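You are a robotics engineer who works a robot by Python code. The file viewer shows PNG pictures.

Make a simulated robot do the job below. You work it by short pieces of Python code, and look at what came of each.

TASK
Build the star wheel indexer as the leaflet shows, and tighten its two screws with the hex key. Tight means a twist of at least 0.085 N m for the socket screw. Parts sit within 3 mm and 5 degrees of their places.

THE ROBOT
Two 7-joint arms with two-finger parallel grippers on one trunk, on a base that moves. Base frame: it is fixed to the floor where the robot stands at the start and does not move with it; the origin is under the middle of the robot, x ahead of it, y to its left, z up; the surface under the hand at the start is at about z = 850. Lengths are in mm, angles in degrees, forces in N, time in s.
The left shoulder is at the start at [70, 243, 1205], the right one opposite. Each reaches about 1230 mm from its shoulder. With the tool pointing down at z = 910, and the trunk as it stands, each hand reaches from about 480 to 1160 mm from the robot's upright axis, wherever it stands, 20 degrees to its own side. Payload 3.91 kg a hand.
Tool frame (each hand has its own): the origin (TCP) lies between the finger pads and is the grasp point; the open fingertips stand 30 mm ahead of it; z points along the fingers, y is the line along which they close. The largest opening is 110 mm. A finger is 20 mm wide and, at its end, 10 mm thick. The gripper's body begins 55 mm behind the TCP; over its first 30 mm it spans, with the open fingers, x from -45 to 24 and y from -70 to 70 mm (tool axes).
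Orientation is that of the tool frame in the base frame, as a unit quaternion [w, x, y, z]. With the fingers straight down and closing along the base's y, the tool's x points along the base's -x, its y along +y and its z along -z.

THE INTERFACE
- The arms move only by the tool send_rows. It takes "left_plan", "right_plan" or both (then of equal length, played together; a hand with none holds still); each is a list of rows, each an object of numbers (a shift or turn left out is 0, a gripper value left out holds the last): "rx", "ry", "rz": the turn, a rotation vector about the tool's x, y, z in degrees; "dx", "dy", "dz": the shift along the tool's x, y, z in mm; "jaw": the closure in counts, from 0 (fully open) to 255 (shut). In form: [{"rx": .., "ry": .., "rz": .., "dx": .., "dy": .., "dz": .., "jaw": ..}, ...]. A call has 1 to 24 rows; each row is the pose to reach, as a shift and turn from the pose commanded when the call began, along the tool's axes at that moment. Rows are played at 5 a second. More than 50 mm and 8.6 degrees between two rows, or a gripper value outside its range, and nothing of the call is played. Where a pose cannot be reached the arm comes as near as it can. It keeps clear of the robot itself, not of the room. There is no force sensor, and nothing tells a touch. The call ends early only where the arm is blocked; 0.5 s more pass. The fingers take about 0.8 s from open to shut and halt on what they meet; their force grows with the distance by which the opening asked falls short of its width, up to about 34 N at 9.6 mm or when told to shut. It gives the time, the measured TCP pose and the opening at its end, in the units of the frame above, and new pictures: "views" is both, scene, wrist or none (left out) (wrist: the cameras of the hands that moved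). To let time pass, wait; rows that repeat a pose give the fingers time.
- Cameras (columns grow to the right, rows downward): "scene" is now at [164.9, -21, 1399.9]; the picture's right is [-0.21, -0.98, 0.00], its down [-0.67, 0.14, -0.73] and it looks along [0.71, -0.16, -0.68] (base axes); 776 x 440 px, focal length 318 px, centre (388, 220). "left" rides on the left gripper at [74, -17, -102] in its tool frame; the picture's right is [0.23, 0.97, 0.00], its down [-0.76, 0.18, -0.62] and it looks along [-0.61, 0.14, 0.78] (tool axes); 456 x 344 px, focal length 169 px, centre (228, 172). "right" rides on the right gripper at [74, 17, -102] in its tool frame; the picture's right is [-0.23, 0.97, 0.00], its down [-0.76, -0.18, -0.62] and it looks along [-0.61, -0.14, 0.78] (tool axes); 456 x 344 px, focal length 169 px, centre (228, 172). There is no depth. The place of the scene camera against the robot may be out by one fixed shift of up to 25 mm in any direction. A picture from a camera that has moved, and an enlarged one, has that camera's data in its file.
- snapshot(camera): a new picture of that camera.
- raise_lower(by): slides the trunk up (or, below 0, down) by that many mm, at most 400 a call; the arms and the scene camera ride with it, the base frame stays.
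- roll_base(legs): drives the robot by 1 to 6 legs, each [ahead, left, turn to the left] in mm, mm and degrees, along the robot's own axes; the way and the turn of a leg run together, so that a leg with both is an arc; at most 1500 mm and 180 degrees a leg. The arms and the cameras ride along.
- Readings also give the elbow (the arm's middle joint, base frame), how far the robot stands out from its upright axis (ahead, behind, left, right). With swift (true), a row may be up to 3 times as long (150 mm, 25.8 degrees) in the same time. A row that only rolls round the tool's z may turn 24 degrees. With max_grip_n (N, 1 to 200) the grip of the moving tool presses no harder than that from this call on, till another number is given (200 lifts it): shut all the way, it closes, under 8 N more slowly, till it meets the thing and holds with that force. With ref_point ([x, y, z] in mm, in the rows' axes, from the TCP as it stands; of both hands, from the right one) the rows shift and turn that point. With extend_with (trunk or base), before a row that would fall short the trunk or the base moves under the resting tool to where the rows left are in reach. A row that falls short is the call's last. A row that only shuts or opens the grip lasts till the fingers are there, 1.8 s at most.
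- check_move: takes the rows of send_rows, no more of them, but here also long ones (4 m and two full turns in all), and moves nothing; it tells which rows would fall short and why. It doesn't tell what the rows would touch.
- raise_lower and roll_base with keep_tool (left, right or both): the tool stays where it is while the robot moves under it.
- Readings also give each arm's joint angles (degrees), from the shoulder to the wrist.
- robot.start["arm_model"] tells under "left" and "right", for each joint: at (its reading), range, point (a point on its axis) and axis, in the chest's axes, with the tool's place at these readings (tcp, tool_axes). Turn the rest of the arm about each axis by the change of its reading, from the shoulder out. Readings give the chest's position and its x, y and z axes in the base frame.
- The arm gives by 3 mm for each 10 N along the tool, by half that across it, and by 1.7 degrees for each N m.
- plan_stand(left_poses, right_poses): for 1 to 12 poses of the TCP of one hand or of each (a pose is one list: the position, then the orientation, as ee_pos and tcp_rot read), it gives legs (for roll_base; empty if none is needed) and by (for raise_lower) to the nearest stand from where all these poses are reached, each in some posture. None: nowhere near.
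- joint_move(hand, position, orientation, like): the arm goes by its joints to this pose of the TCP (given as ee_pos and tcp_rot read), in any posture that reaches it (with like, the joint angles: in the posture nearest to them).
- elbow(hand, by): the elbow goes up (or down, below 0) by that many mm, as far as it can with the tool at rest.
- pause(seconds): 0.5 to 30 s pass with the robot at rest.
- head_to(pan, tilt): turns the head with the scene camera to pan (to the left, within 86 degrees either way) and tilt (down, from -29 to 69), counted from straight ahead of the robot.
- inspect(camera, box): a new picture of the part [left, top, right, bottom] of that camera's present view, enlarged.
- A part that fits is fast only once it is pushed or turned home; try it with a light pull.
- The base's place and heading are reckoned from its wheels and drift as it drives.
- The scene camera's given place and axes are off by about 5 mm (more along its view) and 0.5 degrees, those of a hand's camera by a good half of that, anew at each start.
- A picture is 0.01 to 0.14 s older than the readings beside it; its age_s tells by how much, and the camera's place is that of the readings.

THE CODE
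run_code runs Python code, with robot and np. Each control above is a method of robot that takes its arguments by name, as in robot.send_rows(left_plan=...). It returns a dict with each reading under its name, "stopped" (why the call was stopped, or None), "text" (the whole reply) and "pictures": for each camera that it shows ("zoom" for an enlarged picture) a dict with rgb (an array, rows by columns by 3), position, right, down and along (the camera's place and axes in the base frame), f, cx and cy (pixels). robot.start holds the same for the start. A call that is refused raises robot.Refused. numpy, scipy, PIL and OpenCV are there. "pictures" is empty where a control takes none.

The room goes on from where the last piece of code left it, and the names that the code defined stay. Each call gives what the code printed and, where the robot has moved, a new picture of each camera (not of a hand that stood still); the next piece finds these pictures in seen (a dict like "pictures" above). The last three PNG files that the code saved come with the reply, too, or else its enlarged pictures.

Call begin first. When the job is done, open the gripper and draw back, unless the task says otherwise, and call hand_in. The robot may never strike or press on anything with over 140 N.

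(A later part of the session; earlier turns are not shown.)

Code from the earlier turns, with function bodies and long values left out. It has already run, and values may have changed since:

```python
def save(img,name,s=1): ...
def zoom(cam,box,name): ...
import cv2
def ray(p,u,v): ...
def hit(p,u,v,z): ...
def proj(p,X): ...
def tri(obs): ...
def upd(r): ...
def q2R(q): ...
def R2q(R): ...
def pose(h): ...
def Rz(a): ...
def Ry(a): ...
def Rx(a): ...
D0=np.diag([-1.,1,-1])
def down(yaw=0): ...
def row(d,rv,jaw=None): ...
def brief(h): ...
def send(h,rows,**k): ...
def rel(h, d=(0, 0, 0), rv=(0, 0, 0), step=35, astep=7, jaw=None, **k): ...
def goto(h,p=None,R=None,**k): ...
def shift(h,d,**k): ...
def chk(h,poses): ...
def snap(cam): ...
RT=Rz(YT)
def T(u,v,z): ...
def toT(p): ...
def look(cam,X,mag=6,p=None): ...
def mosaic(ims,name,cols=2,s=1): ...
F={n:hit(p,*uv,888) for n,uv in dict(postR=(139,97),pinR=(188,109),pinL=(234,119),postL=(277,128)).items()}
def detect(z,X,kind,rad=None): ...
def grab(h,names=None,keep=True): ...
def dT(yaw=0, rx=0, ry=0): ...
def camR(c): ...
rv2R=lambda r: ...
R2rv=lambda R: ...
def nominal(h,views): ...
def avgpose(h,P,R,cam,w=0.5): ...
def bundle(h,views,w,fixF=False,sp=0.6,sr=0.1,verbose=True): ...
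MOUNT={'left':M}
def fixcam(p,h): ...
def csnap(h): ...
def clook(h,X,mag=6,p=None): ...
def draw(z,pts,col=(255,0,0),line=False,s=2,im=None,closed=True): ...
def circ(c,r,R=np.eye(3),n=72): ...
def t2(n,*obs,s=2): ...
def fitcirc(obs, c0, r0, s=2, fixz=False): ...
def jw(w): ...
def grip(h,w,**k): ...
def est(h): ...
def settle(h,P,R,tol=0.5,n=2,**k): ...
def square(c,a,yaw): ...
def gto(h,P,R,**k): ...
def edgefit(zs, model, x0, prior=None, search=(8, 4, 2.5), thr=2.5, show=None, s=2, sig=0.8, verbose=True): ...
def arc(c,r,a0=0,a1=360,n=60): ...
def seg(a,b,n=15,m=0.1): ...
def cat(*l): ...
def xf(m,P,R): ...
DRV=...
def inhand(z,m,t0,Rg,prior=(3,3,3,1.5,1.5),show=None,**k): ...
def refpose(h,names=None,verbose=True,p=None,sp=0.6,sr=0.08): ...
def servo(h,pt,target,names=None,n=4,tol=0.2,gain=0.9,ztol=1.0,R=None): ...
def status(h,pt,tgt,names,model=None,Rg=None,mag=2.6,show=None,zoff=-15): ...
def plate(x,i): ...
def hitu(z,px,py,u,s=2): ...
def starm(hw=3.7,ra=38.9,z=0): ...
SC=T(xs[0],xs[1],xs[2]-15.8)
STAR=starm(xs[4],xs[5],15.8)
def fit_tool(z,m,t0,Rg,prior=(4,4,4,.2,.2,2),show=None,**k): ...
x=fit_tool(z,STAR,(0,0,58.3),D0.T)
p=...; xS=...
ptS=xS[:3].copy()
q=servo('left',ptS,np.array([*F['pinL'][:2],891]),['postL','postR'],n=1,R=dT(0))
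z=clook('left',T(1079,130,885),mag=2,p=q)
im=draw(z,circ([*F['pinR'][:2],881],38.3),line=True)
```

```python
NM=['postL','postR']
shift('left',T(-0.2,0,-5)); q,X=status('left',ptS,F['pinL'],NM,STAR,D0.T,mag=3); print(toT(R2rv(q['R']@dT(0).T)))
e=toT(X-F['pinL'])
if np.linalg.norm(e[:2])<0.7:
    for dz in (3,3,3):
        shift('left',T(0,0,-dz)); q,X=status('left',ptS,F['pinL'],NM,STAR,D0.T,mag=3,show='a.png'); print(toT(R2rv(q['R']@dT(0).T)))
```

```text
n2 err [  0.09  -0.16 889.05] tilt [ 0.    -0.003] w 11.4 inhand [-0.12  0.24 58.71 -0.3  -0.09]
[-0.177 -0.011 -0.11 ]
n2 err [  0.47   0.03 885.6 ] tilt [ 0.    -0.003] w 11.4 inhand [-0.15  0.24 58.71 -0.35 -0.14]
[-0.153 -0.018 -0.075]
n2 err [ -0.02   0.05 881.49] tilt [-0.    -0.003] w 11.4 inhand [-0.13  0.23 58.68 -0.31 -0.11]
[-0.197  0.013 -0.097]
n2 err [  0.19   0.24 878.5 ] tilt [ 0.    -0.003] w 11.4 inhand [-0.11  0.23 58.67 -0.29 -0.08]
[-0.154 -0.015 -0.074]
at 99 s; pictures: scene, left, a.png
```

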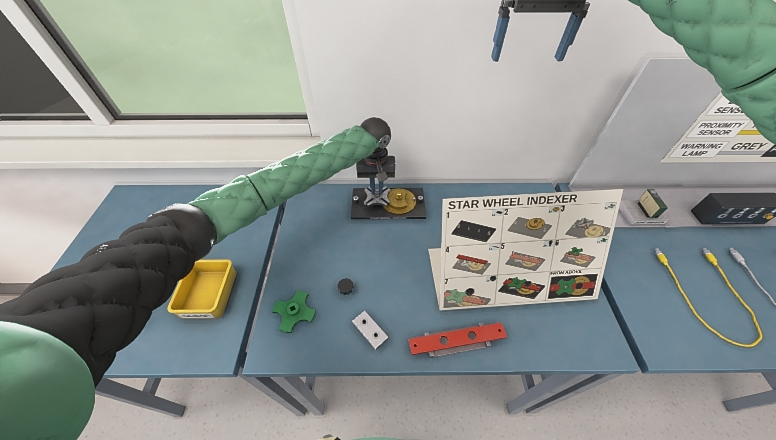

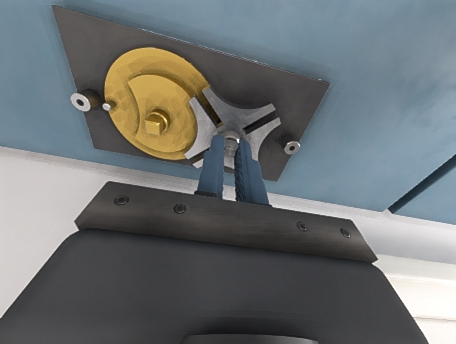

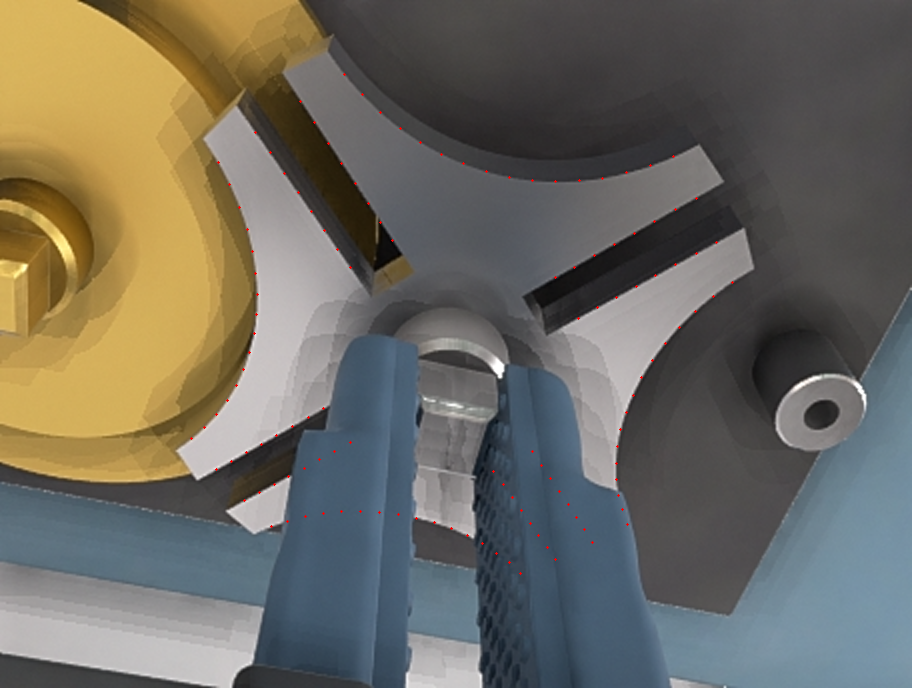

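```python
zprev=X[2]
for dz in (3,3,3,3,2,2):
    shift('left',T(0,0,-dz)); q,X=status('left',ptS,F['pinL'],NM,STAR,D0.T,mag=3,show='a.png')
    if zprev-X[2]<0.4*dz: print('rests'); break
    zprev=X[2]
```

```text
n2 err [  0.47   0.39 875.7 ] tilt [-0.002 -0.003] w 11.4 inhand [-0.08  0.21 58.62 -0.21 -0.05]
n2 err [  0.62   0.37 872.8 ] tilt [-0.001 -0.004] w 11.4 inhand [-0.06  0.21 58.62 -0.24 -0.01]
n2 err [  0.7    0.31 870.36] tilt [-0.002 -0.005] w 11.4 inhand [-0.1   0.22 58.64 -0.3  -0.07]
n2 err [  0.32   0.33 867.67] tilt [ 0.    -0.003] w 11.4 inhand [-0.15  0.24 58.72 -0.28 -0.11]
n2 err [  0.14   0.29 865.27] tilt [ 0.001 -0.002] w 11.4 inhand [-0.08  0.19 58.62  0.03 -0.03]
n2 err [  0.13  -0.04 863.85] tilt [ 0.002 -0.001] w 11.4 inhand [-0.03  0.15 58.55  0.21  0.03]
at 102 s; pictures: scene, left, a.png
```

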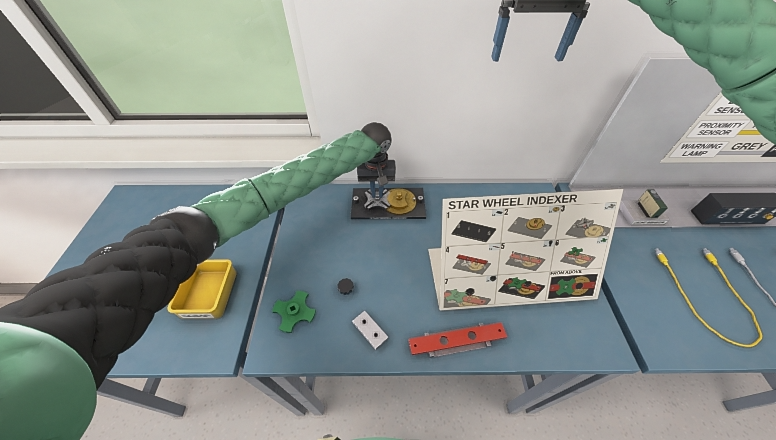

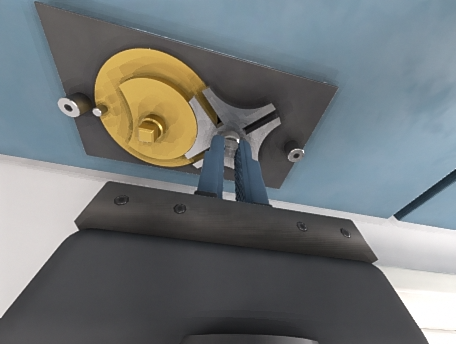

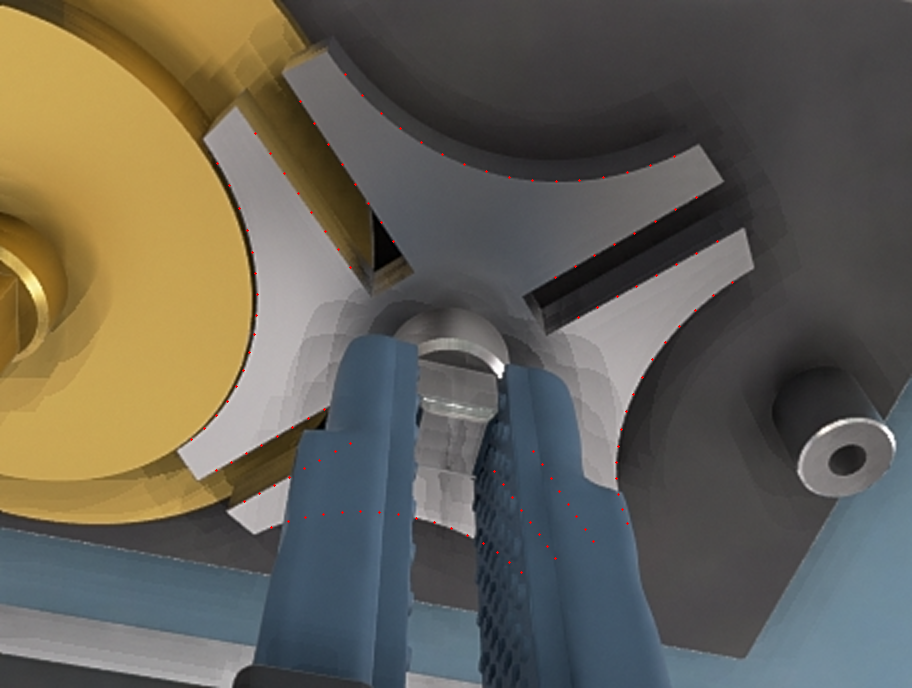

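```python
shift('left',T(0,0,-1.0)); q,X=status('left',ptS,F['pinL'],NM,STAR,D0.T,mag=3)
grip('left',35)
shift('left',(0,0,60),step=15)
goto('left',T(1070,135,990),dT(0),jaw=0)
q=refpose('left',NM); z=clook('left',T(1079,129,880),mag=2.2,p=q); save(z['rgb'],'a.png',2); zAsm=z
xa=edgefit([z],lambda x,i: xf(STAR,T(*x[:3]),RT@Rz(x[3])),[1079.4,163.7,864.5,0],search=(4,2)); print('star',xa)
xb=edgefit([z],lambda x,i: xf(DRV,T(*x[:3]),RT@Rz(-90)),[1079.4,94,864.5],search=(4,2)); print('driver',xb)
chk('left',[(T(800,200,1000),dT(-40)),(T(650,50,1000),dT(-80)),(T(635,-30,1000),dT(-80)),(T(635,-30,900),dT(-80))])
```

```text
n2 err [  0.08  -0.04 863.87] tilt [ 0.    -0.001] w 11.4 inhand [ 0.01  0.14 58.52  0.28  0.1 ]
ref ['postL', 'postR'] corr [-0.24 -0.01  0.06] [-0.01  0.01  0.02] cost 0.1
edgefit n 128 med|r| 0.16 inl 1.0
star [1079.437  163.824  863.978    0.124]
edgefit n 138 med|r| 0.17 inl 0.9
driver [1080.19    93.823  863.896]
every row is in reach
at 106 s; pictures: scene, left, a.png
```

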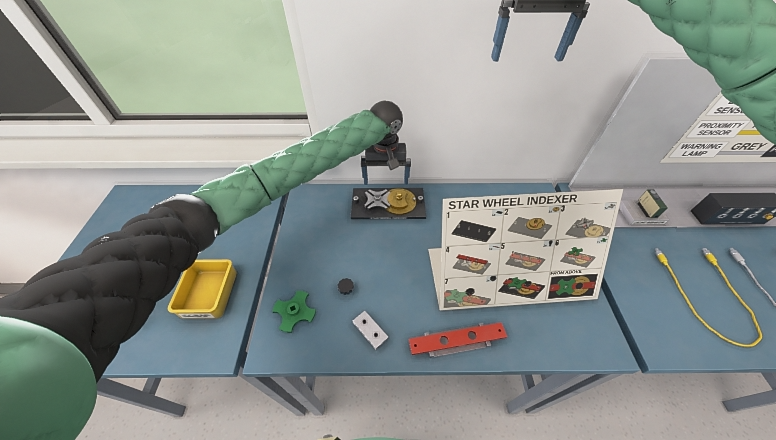

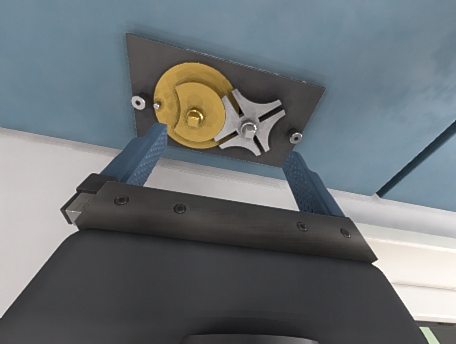

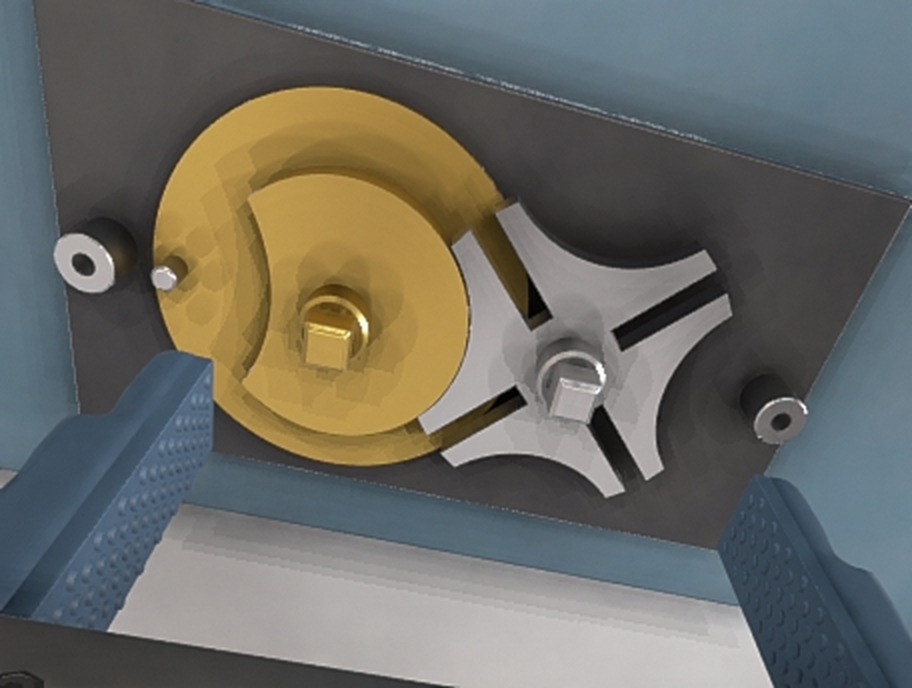

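```python
goto('left',T(800,200,1000),dT(-40))
goto('left',T(655,150,1000),dT(-80)); print(brief('left'))
pK1=csnap('left'); zk1=clook('left',T(655,185,865),mag=3,p=pK1)
goto('left',T(632,-30,1010),dT(-80)); print(brief('left'))
pb1=csnap('left'); zb1=clook('left',T(632,0,870),mag=1.6,p=pb1)
save(zk1['rgb'],'a.png',2); save(zb1['rgb'],'b.png',2)
```

```text
left t=110.3 p=[669.8  26.2 999.6] rpy=[ -0.16  -0.16 -90.16] w=109.7 q=[49.2, 32.5, -85.9, 130.6, 51.5, -97.5, 14.5] el=[756.5, 519.4, 1152.3]
left t=112.1 p=[ 613.9 -144.1 1009.6] rpy=[  0.32   0.33 -90.73] w=109.7 q=[52.7, 11.4, -90.2, 119.5, 53.2, -101.0, 24.5] el=[784.2, 320.1, 1134.8]
at 112 s; pictures: scene, left, a.png, b.png
```

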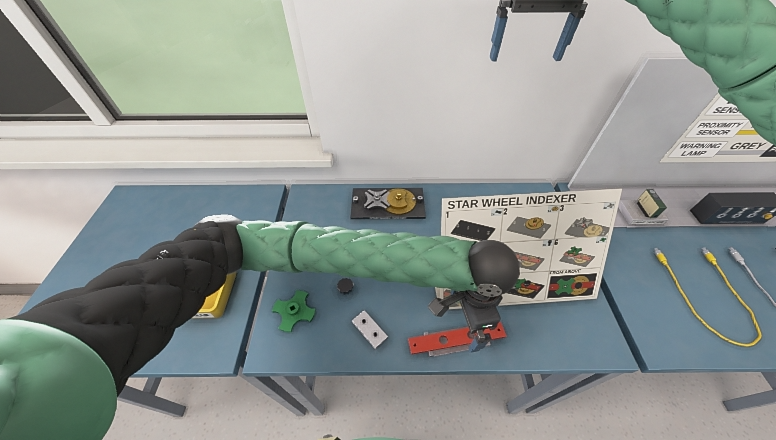

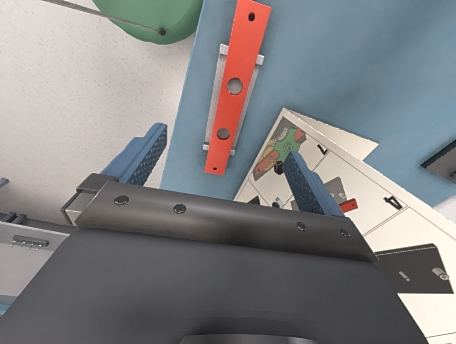

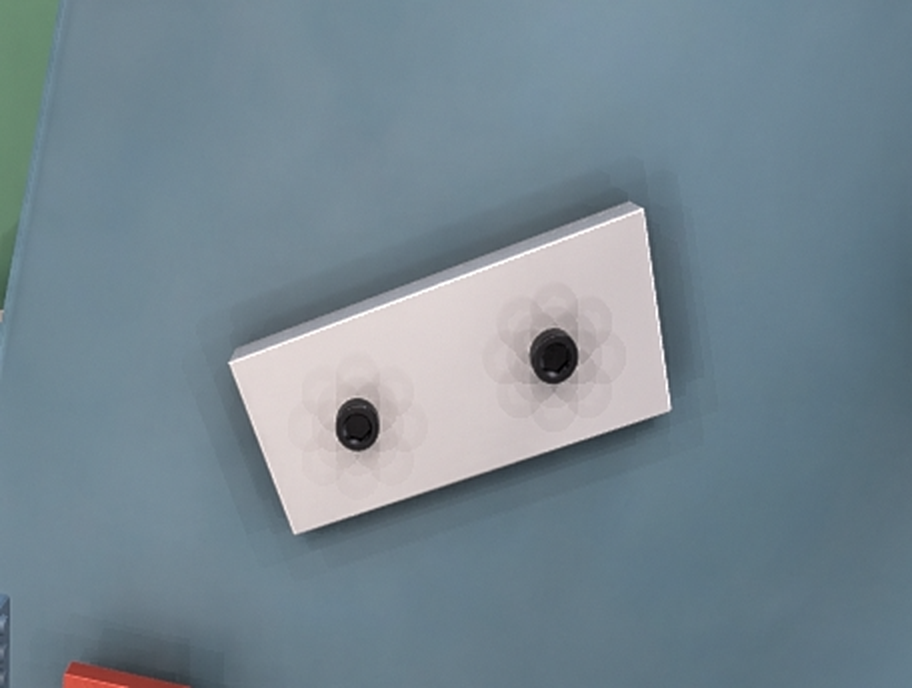

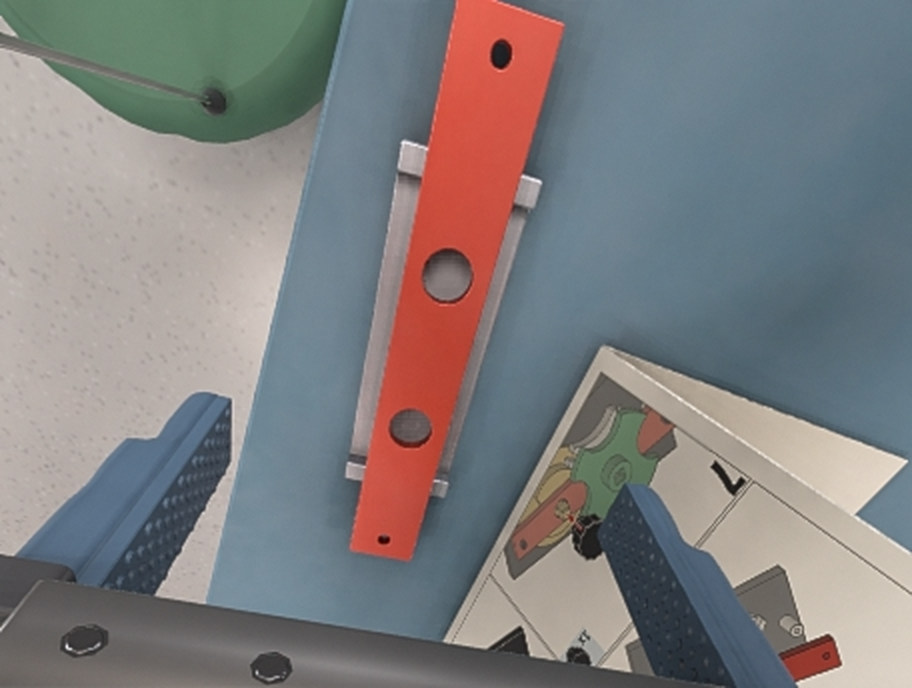

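```python
for zz in (865,868,871):
    a=toT(hit(zb1,501/2,54/2,zz)); b=toT(hit(zb1,384/2,539.5/2,zz)); print(zz,np.linalg.norm(a-b),(a+b)/2,np.degrees(np.arctan2(*(b-a)[[1,0]])))
a=toT(hit(zb1,501/2,54/2,868)); b=toT(hit(zb1,384/2,539.5/2,868)); c=(a+b)/2; byaw=np.degrees(np.arctan2(*(b-a)[[1,0]]))
gto('left',T(c[0],c[1],945),dT(byaw),jaw=jw(60),step=20)
pb2=csnap('left'); zb2=clook('left',T(c[0],c[1]+10,868),mag=2,p=pb2)
def barm(hw=17,hl=118,rb=11,rs=3.3,z=0,sp=34.87):
    l=[seg((-hl,s*hw,z),(hl,s*hw,z),40,0.02) for s in(-1,1)]+[seg((s*hl,-hw,z),(s*hl,hw,z),8) for s in(-1,1)]
    l+=[arc((s*sp,0,z),rb,n=24) for s in(-1,1)]+[arc((s*3*sp,0,z),rs,n=12) for s in(-1,1)]
    return cat(*l)
xb=edgefit([zb1,zb2],lambda x,i: xf(barm(*x[4:8],0,x[8]),T(*x[:3]),RT@Rz(x[3])),[*c,byaw,17,117,11,3.3,34.87],search=(7,4,2),show='a.png'); print(xb)
```

```text
865 213.6311865189999 [634.05  -36.075 865.   ] -80.58603177087132
868 211.0668311027512 [633.627 -35.136 868.   ] -80.5860317708713
871 208.50247568650258 [633.204 -34.196 871.   ] -80.58603177087133
at [633.26 -35.58 945.73] err [-0.36 -0.44  0.73] rot [ 0.19 -0.04 -0.14] w 59.8
edgefit n 300 med|r| 0.41 inl 0.95
[633.541 -36.118 865.372 -80.731  18.359 119.034  10.637   3.34   35.684]
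at 114 s; pictures: scene, left, a.png
```

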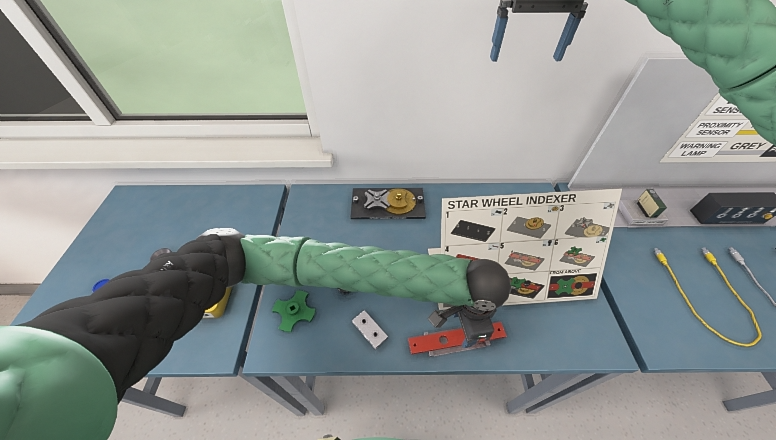

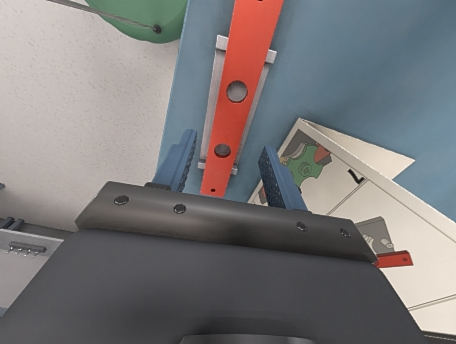

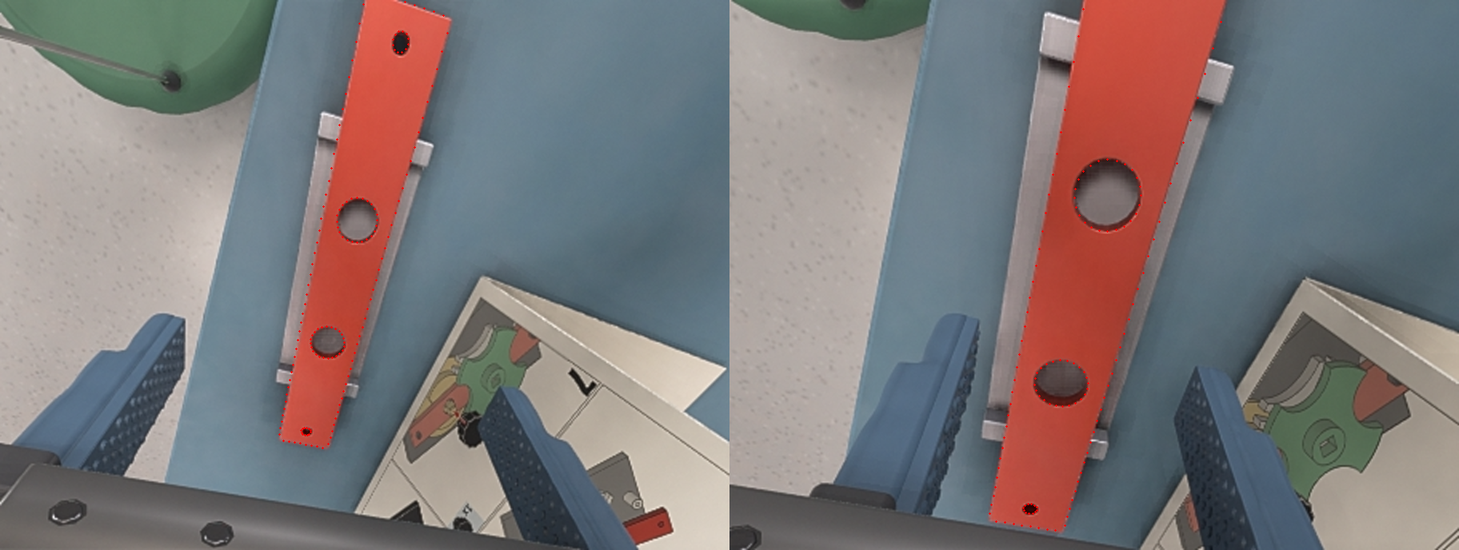

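```python
k=34.87/xb[8]; BAR=barm(xb[4]*k,xb[5]*k,xb[6]*k,xb[7]*k); print(xb[4:8]*k)
x=fit_tool(zb2,BAR,zb2['R'].T@(T(633.3,-35,870)-zb2['P']),D0.T,prior=(4,4,6,.2,.2,2))
print(toT(zb2['P']+zb2['R']@x[:3]))
rel('left',(x[0],x[1],x[2]-34),(0,0,x[5]),step=12)
p=csnap('left'); z=clook('left',p['P']+p['R']@[15,0,34],mag=1.6,p=p); x=fit_tool(z,BAR,(0,0,34),D0.T,show='a.png'); print(brief('left'),toT(p['P']+p['R']@x[:3]))
```

```text
[ 17.94  116.318  10.395   3.264]
edgefit n 143 med|r| 0.11 inl 0.99
in tool [ 1.11 -0.58 76.1   0.02 -0.45 -0.05]
[632.575 -34.328 869.634]
edgefit n 121 med|r| 0.17 inl 0.97
in tool [ 0.77 -0.06 33.13  0.06 -0.28 -0.09]
left t=114.8 p=[ 614.5 -151.1  903.2] rpy=[  0.08   0.24 -91.3 ] w=59.8 q=[48.5, 11.8, -95.4, 111.1, 46.7, -92.5, 19.9] el=[760.2, 332.3, 1101.0] [632.509 -34.523 869.415]
at 115 s; pictures: scene, left, a.png
```

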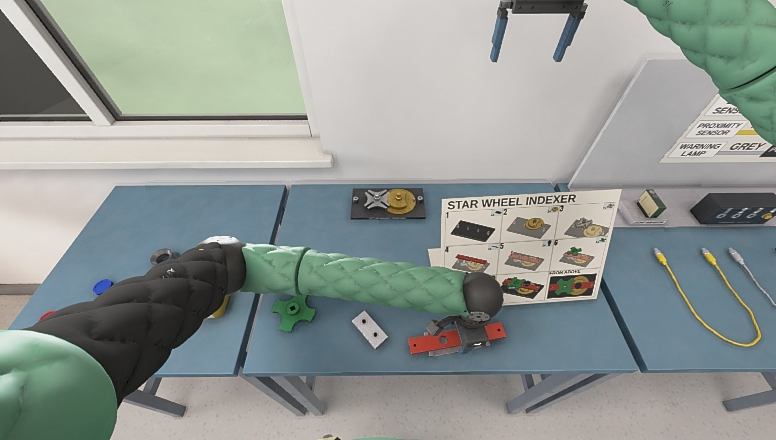

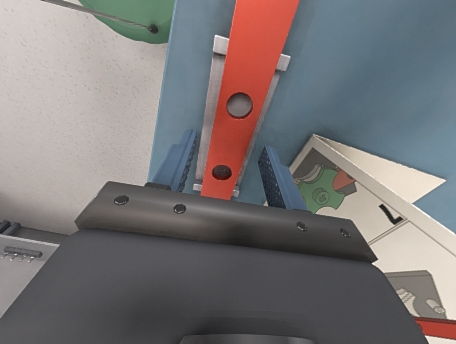

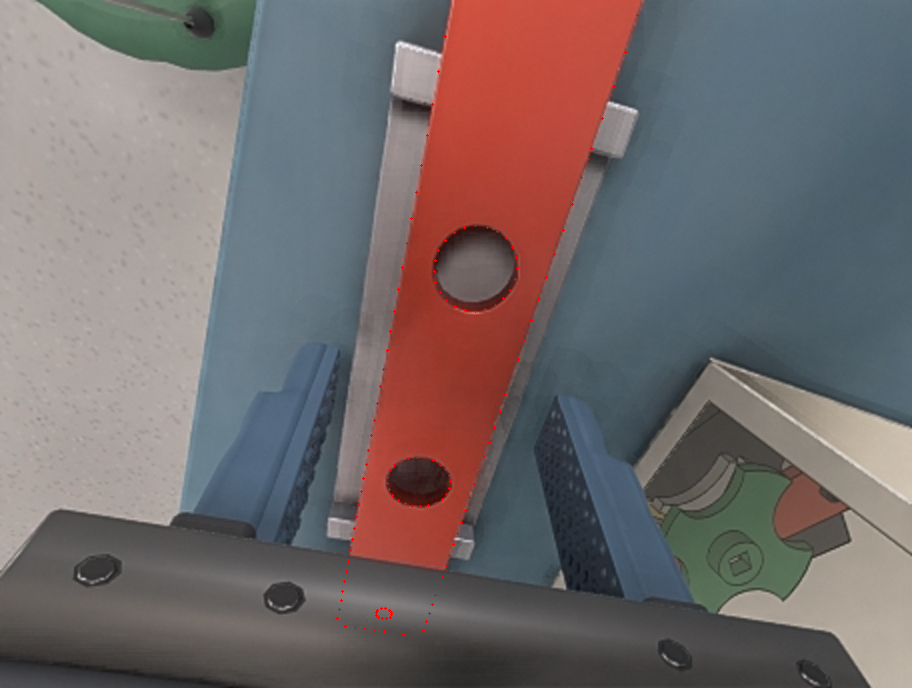

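```python
Xc=p['P']+p['R']@x[:3]; hc=Xc-p['R']@np.array([-34.87,0,0])
for th in (4,5,6,7): print(th,np.linalg.norm(hit(z,476/2,298/2,Xc[2]-th)[:2]-hc[:2]))
rel('left',(0.4,0,10.0),step=6)
p=csnap('left'); z=clook('left',p['P']+p['R']@[15,0,23],mag=1.6,p=p); x=fit_tool(z,BAR,(0,0,23),D0.T)
grip('left',42); grip('left',0)
shift('left',(0,0,25),step=7); print(brief('left'))
p=csnap('left'); z=clook('left',p['P']+p['R']@[15,0,23],mag=1.6,p=p); xBar=fit_tool(z,BAR,x[:3],D0.T,prior=(3,3,3,1.5,1.5,2),show='a.png')
```

```text
4 8.366709270563737
5 8.730243054310057
6 9.093963045606538
7 9.457847761553495
edgefit n 110 med|r| 0.18 inl 0.96
in tool [ 0.49 -0.75 23.12  0.07 -0.52 -0.07]
left t=118.4 p=[ 614.9 -150.4  918. ] rpy=[ -0.24  -0.25 -91.3 ] w=35.4 q=[48.9, 11.9, -94.5, 112.5, 47.5, -93.5, 20.2] el=[766.6, 329.7, 1106.0]
edgefit n 105 med|r| 0.2 inl 0.93
in tool [ 0.54  0.11 23.58  0.2  -0.27 -0.02]
at 118 s; pictures: scene, left, a.png
```

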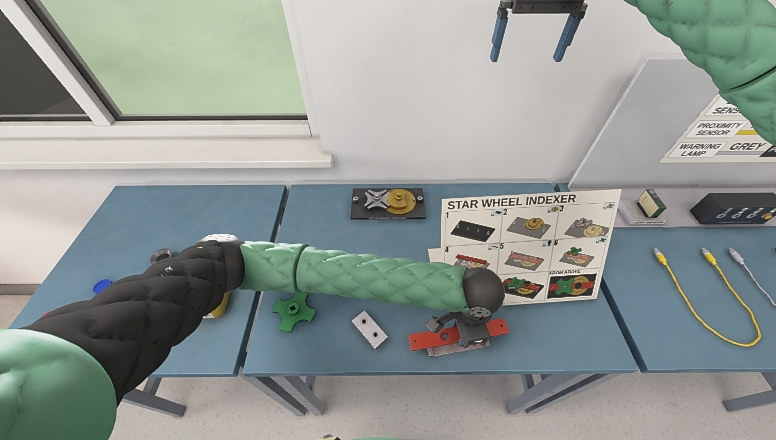

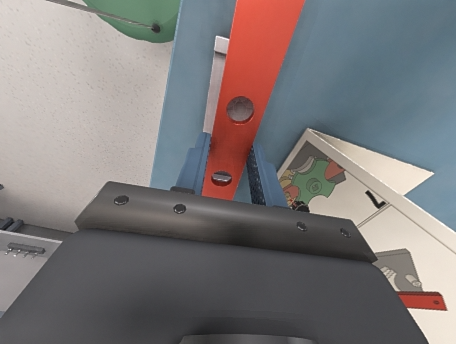

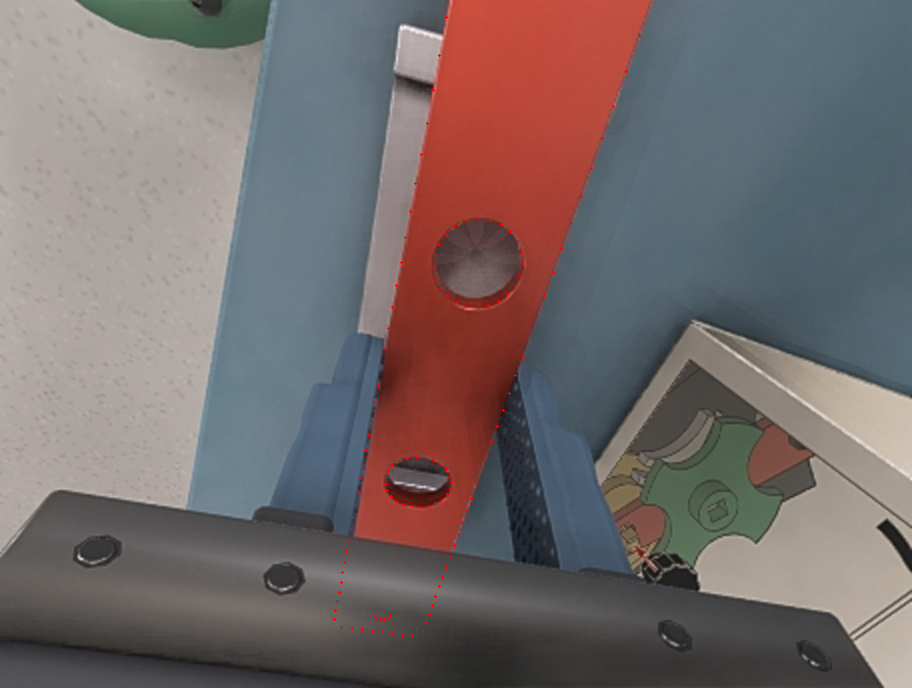

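```python
print(toT(hit(zAsm,327/2,351/2,902)),toT(hit(zAsm,574/2,403.5/2,902)))
shift('left',(0,0,60),step=20)
goto('left',T(640,200,985),dT(-90),step=25)
goto('left',T(1000,200,985),dT(-90),step=30)
BC=(F['pinL']+F['pinR'])/2
gto('left',[BC[0],BC[1],965],dT(-90),step=20); print(brief('left'))
p=csnap('left'); z=clook('left',T(1079,150,885),mag=1.8,p=p)
def asm(x,i=0):
    return cat(xf(STAR,T(*xa[:3]),RT@Rz(xa[3])),xf(DRV,T(1079.7,93.9,863.9),RT@Rz(-90)))
im=draw(z,asm(0)[0]); save(im,'a.png')
```

```text
[1080.57    94.204  902.   ] [1080.057  163.731  902.   ]
at [1079.17  129.16  965.64] err [-0.28  0.28  0.64] rot [-0.   -0.01 -0.24] w 35.4
left t=126.9 p=[1084.1  -70.5  966.3] rpy=[   0.      0.   -100.71] w=35.4 q=[66.4, 18.7, -85.2, 75.2, 68.7, -81.1, -32.8] el=[851.6, 377.4, 1254.6]
at 127 s; pictures: scene, left, a.png
```

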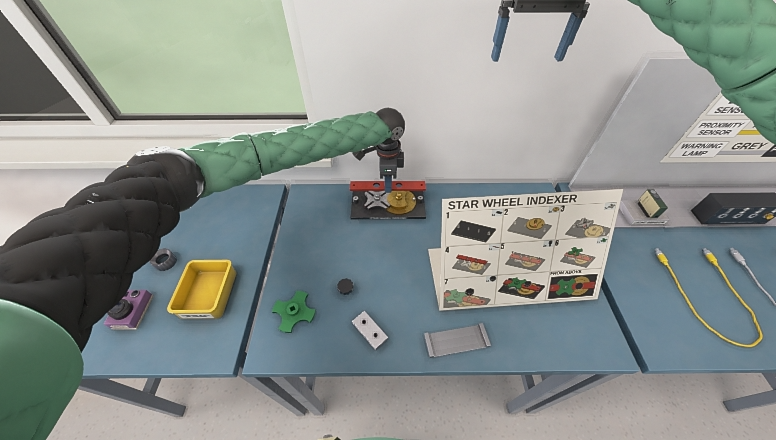

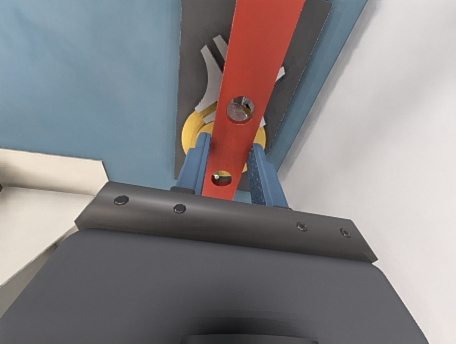

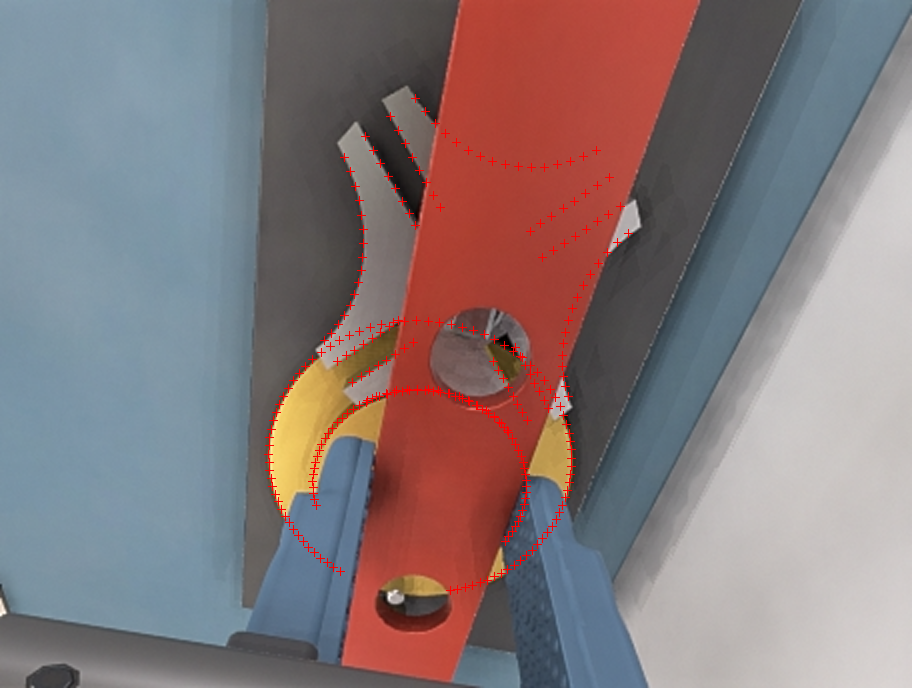

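```python
def refedge(z,m,keep=None,show=None,prior=(0.8,0.8,0.8,0.1,0.1,0.15),search=(5,3,2)):
    h=z['h']; t,Rm=MOUNT[h]
    if keep is not None: k=keep(z,m[0]); m=(m[0][k],m[1][k])
    def model(x,i):
        # move the world instead of the camera
        Rn=z['R']@rv2R(x[3:]); Pn=z['P']+x[:3]; A=z['R']@Rn.T
        return (m[0]-Pn)@A.T+z['P'],m[1]@A.T
    x=edgefit([z],model,np.zeros(6),prior,show=show,verbose=False,search=search)
    q=dict(z); q['P']=z['P']+x[:3]; q['R']=z['R']@rv2R(x[3:]); Rc=q['R']@Rm
    q.update(position=q['P']+q['R']@t,right=Rc[:,0],down=Rc[:,1],along=Rc[:,2],corr=x,n=len(m[0]))
    return q
def notred(z,P):
    im=z['rgb'].astype(int); red=((im[...,0]-im[...,1]>45)&(im[...,1]-im[...,2]<30))|((im[...,2]-im[...,0]>25))
    red=cv2.dilate(red.astype(np.uint8),np.ones((9,9),np.uint8)); uv=proj(z,P).astype(int)
    H,W=red.shape; ok=(uv[:,0]>=0)&(uv[:,0]<W)&(uv[:,1]>=0)&(uv[:,1]<H); uv[~ok]=0
    return ok&(red[uv[:,1],uv[:,0]]==0)
def barstat(show='a.png'):
    p=csnap('left'); z=clook('left',T(1079,150,885),mag=1.8,p=p)
    q=refedge(z,asm(0),notred,show=show)
    def model(x,i): return xf(BAR,z['P']+z['R']@x[:3],z['R']@rv2R(x[3:6])@D0.T)
    x=edgefit([z],model,xBar,(3,3,3,1.5,1.5,2),verbose=False,search=(4,2))
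    X=q['P']+q['R']@x[:3]; Rb=q['R']@rv2R(x[3:6])@D0.T
    print('n',q['n'],'corr',toT(q['corr'][:3]).round(2),'bar top',toT(X-[BC[0],BC[1],0]).round(2),'rot',toT(R2rv(Rb@(RT@Rz(-90)).T)).round(2),'inhand',x.round(2))
    return X,Rb
X,Rb=barstat()
e=toT(X-BC); shift('left',T(0.2-e[0],-e[1],914-X[2])*[0.8,0.8,1],step=10); X,Rb=barstat()
```

```text
n 101 corr [-0.17  0.24 -0.11] bar top [ -0.43   1.27 942.36] rot [ 0.41  0.4  -0.08] inhand [ 0.72  0.02 23.17  0.4   0.32 -0.1 ]
n 115 corr [0.7  0.55 0.15] bar top [ -0.82  -1.04 912.57] rot [ 0.64  0.58 -0.01] inhand [ 0.59 -0.01 23.26  0.42  0.26 -0.08]
at 128 s; pictures: scene, left, a.png
```

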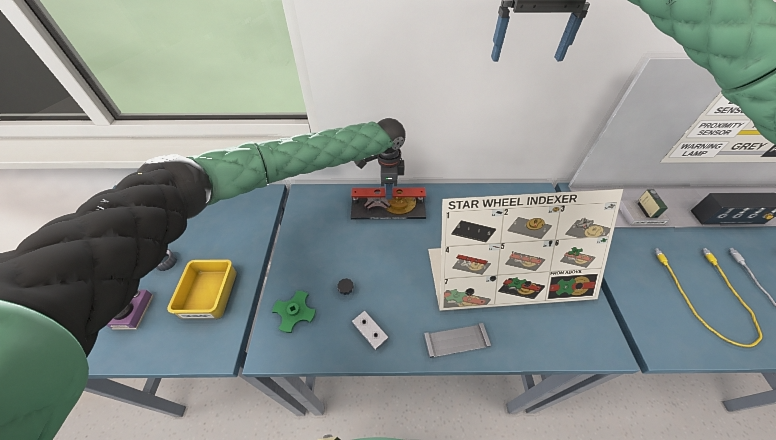

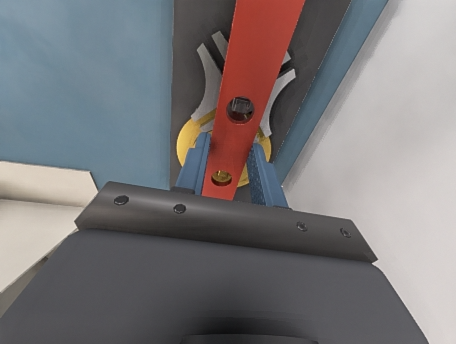

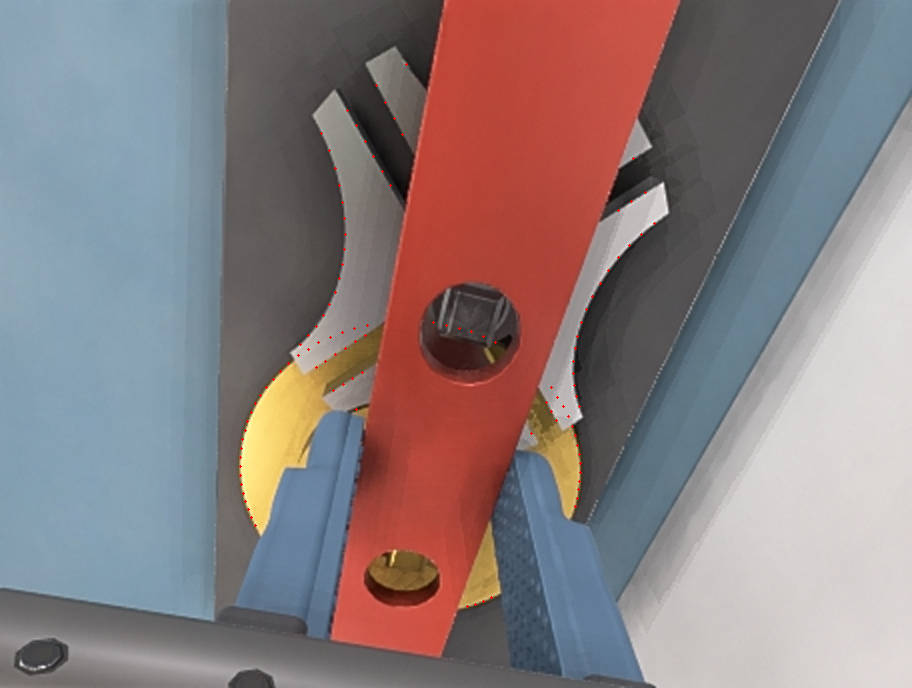

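```python
shift('left',T(0.5,0.4,-5)); X,Rb=barstat()
shift('left',T(0,0,-5)); X,Rb=barstat()
```

```text
n 113 corr [ 0.22 -0.2   1.31] bar top [ -0.32   0.39 908.5 ] rot [0.63 0.82 0.  ] inhand [ 0.73 -0.01 23.04  0.69  0.28 -0.09]
n 117 corr [0.69 0.52 0.78] bar top [  0.02  -0.35 904.04] rot [0.87 2.24 0.01] inhand [ 0.81 -0.   22.7   2.11  0.51 -0.14]
at 130 s; pictures: scene, left, a.png
```

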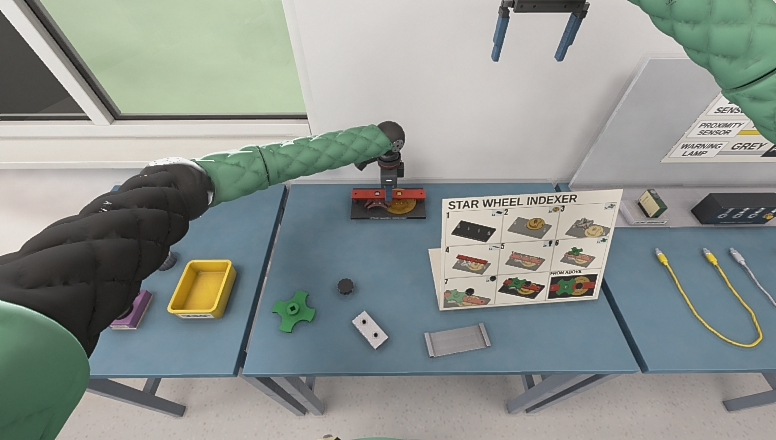

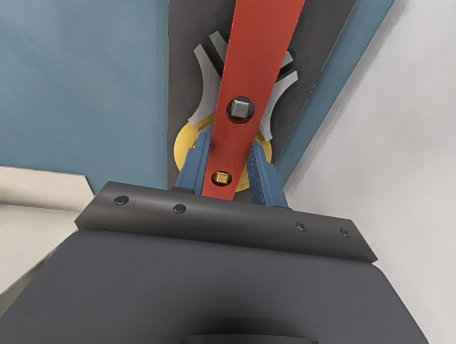

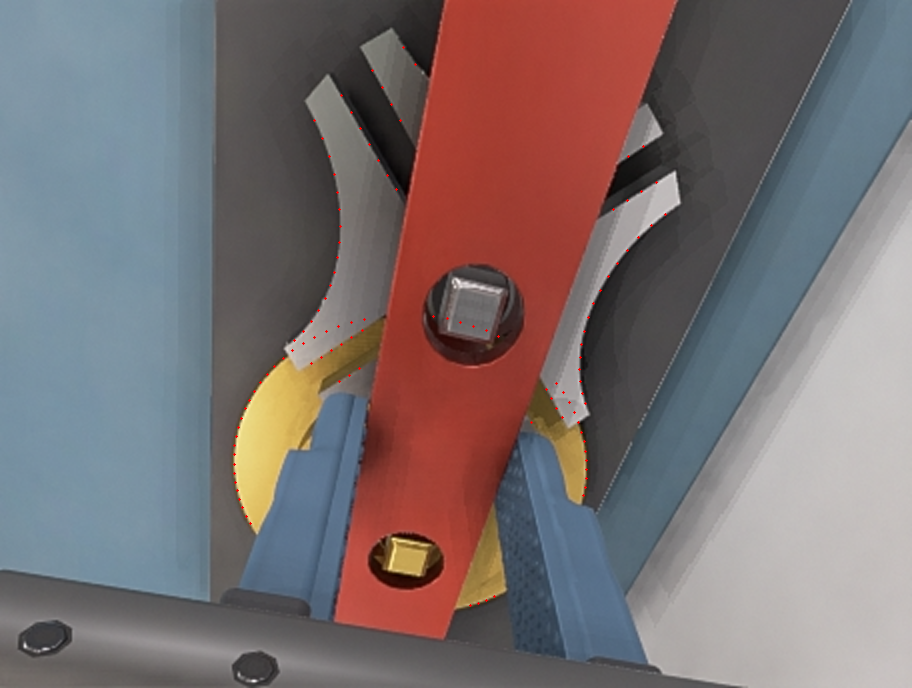

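```python
zprev=X[2]
for dz in (3,3,3,2,2,2):
    shift('left',T(0,0,-dz)); X,Rb=barstat(); print('  tcp',toT(est('left')[0]).round(1))
    if zprev-X[2]<0.3*dz: print('rests'); break
    zprev=X[2]
zoom('scene',[340,150,470,224],'b.png');
```

```text
n 115 corr [ 0.16 -0.02  0.15] bar top [  0.37  -0.19 901.08] rot [ 0.69  1.22 -0.06] inhand [ 0.76 -0.08 22.78  1.05  0.31 -0.07]
  tcp [1079.8  127.8  923.7]
n 116 corr [0.45 0.6  0.2 ] bar top [  0.37  -0.11 898.76] rot [ 0.79  0.65 -0.06] inhand [ 0.81 -0.11 22.91  0.55  0.44 -0.05]
  tcp [1079.5  127.2  921.5]
n 117 corr [ 0.11  0.2  -0.3 ] bar top [  0.3   -0.   895.11] rot [0.64 0.05 0.01] inhand [ 0.81 -0.15 23.04  0.03  0.24 -0.01]
  tcp [1079.8  127.7  918.4]
n 117 corr [-0.07  0.4  -0.3 ] bar top [  0.25   0.24 893.34] rot [ 0.86 -0.13 -0.01] inhand [ 0.75 -0.09 23.27 -0.14  0.47 -0.05]
  tcp [1079.9  127.8  916.9]
n 119 corr [-0.3   0.56 -0.49] bar top [  0.59   0.31 891.3 ] rot [2.54 3.36 0.57] inhand [ 0.74  0.29 23.28  3.41  2.19 -0.63]
  tcp [1080.   127.8  915.1]
n 116 corr [-0.16 -0.69  0.66] bar top [ -0.24   0.04 891.29] rot [0.99 2.76 0.12] inhand [ 0.64  0.02 22.83  2.82  0.82 -0.14]
  tcp [1079.3  128.9  913.5]
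rests
at 133 s; pictures: scene, left, a.png, b.png
```

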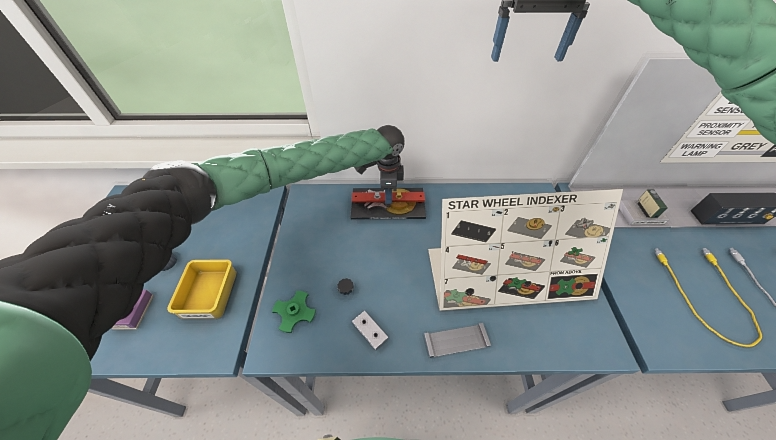

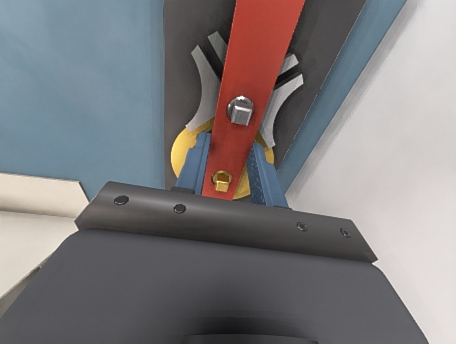

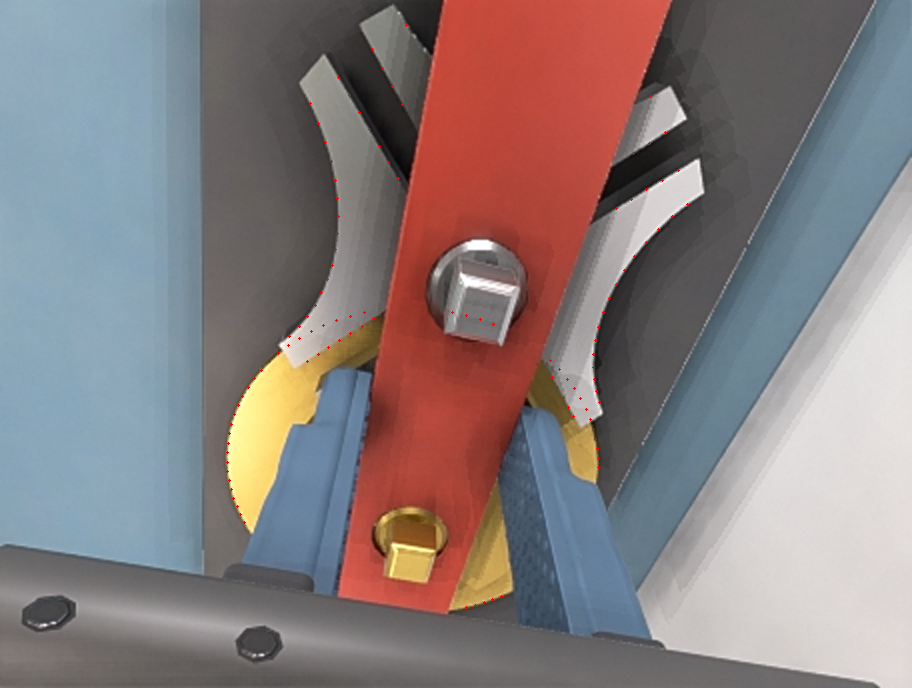

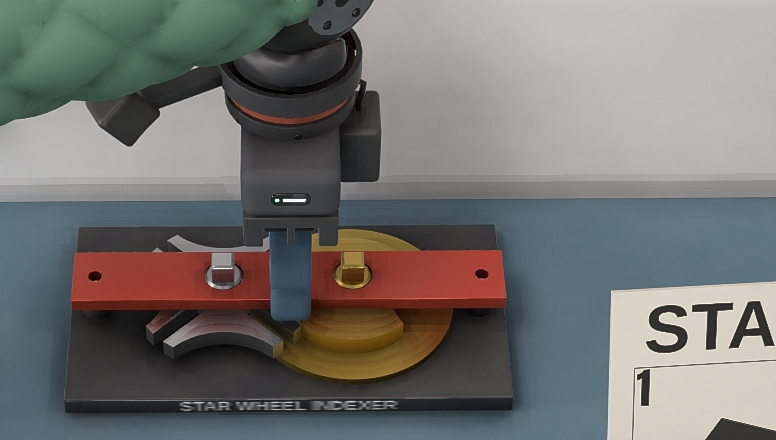

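```python
shift('left',T(0,0,-1.5)); X,Rb=barstat(); print('  tcp',toT(est('left')[0]).round(1))
shift('left',T(0,0,1.0))
grip('left',55)
shift('left',(0,0,50),step=12)
def camto(h,C,R,**k):
    # put the camera at C with tool orientation R
    return gto(h,np.array(C)-R@MOUNT[h][0],R,**k)
camto('left',F['postR']+T(0,-15,180),dT(-90,rx=20),jaw=0,step=20)
p=csnap('left'); zR=clook('left',F['postR']+[0,0,8],p=p); pR=p
camto('left',F['postL']+T(0,0,180),dT(-90,rx=20),step=25)
p=csnap('left'); zL=clook('left',F['postL']+[0,0,8],p=p); pL=p
ims=[]
for z,n in((zR,'postR'),(zL,'postL')):
    im=draw(z,circ([*F[n][:2],891.4],3.26),line=True,col=(0,255,0),s=2); ims.append(im)
mosaic(ims,'a.png',s=0.8)
```

```text
n 117 corr [-0.12 -0.06 -0.09] bar top [ -0.3    0.   891.31] rot [1.04 2.83 0.12] inhand [ 0.61  0.   22.8   2.76  0.85 -0.15]
  tcp [1079.3  128.3  914.2]
at [1098.95  -24.61  938.18] err [0.77 1.42 0.  ] rot [ 0.1  -0.14  0.  ] w 110.0
at [1095.66  197.92  938.9 ] err [-2.41 -0.27  0.35] rot [-0.   -0.14 -0.06] w 110.0
at 141 s; pictures: scene, left, a.png
```

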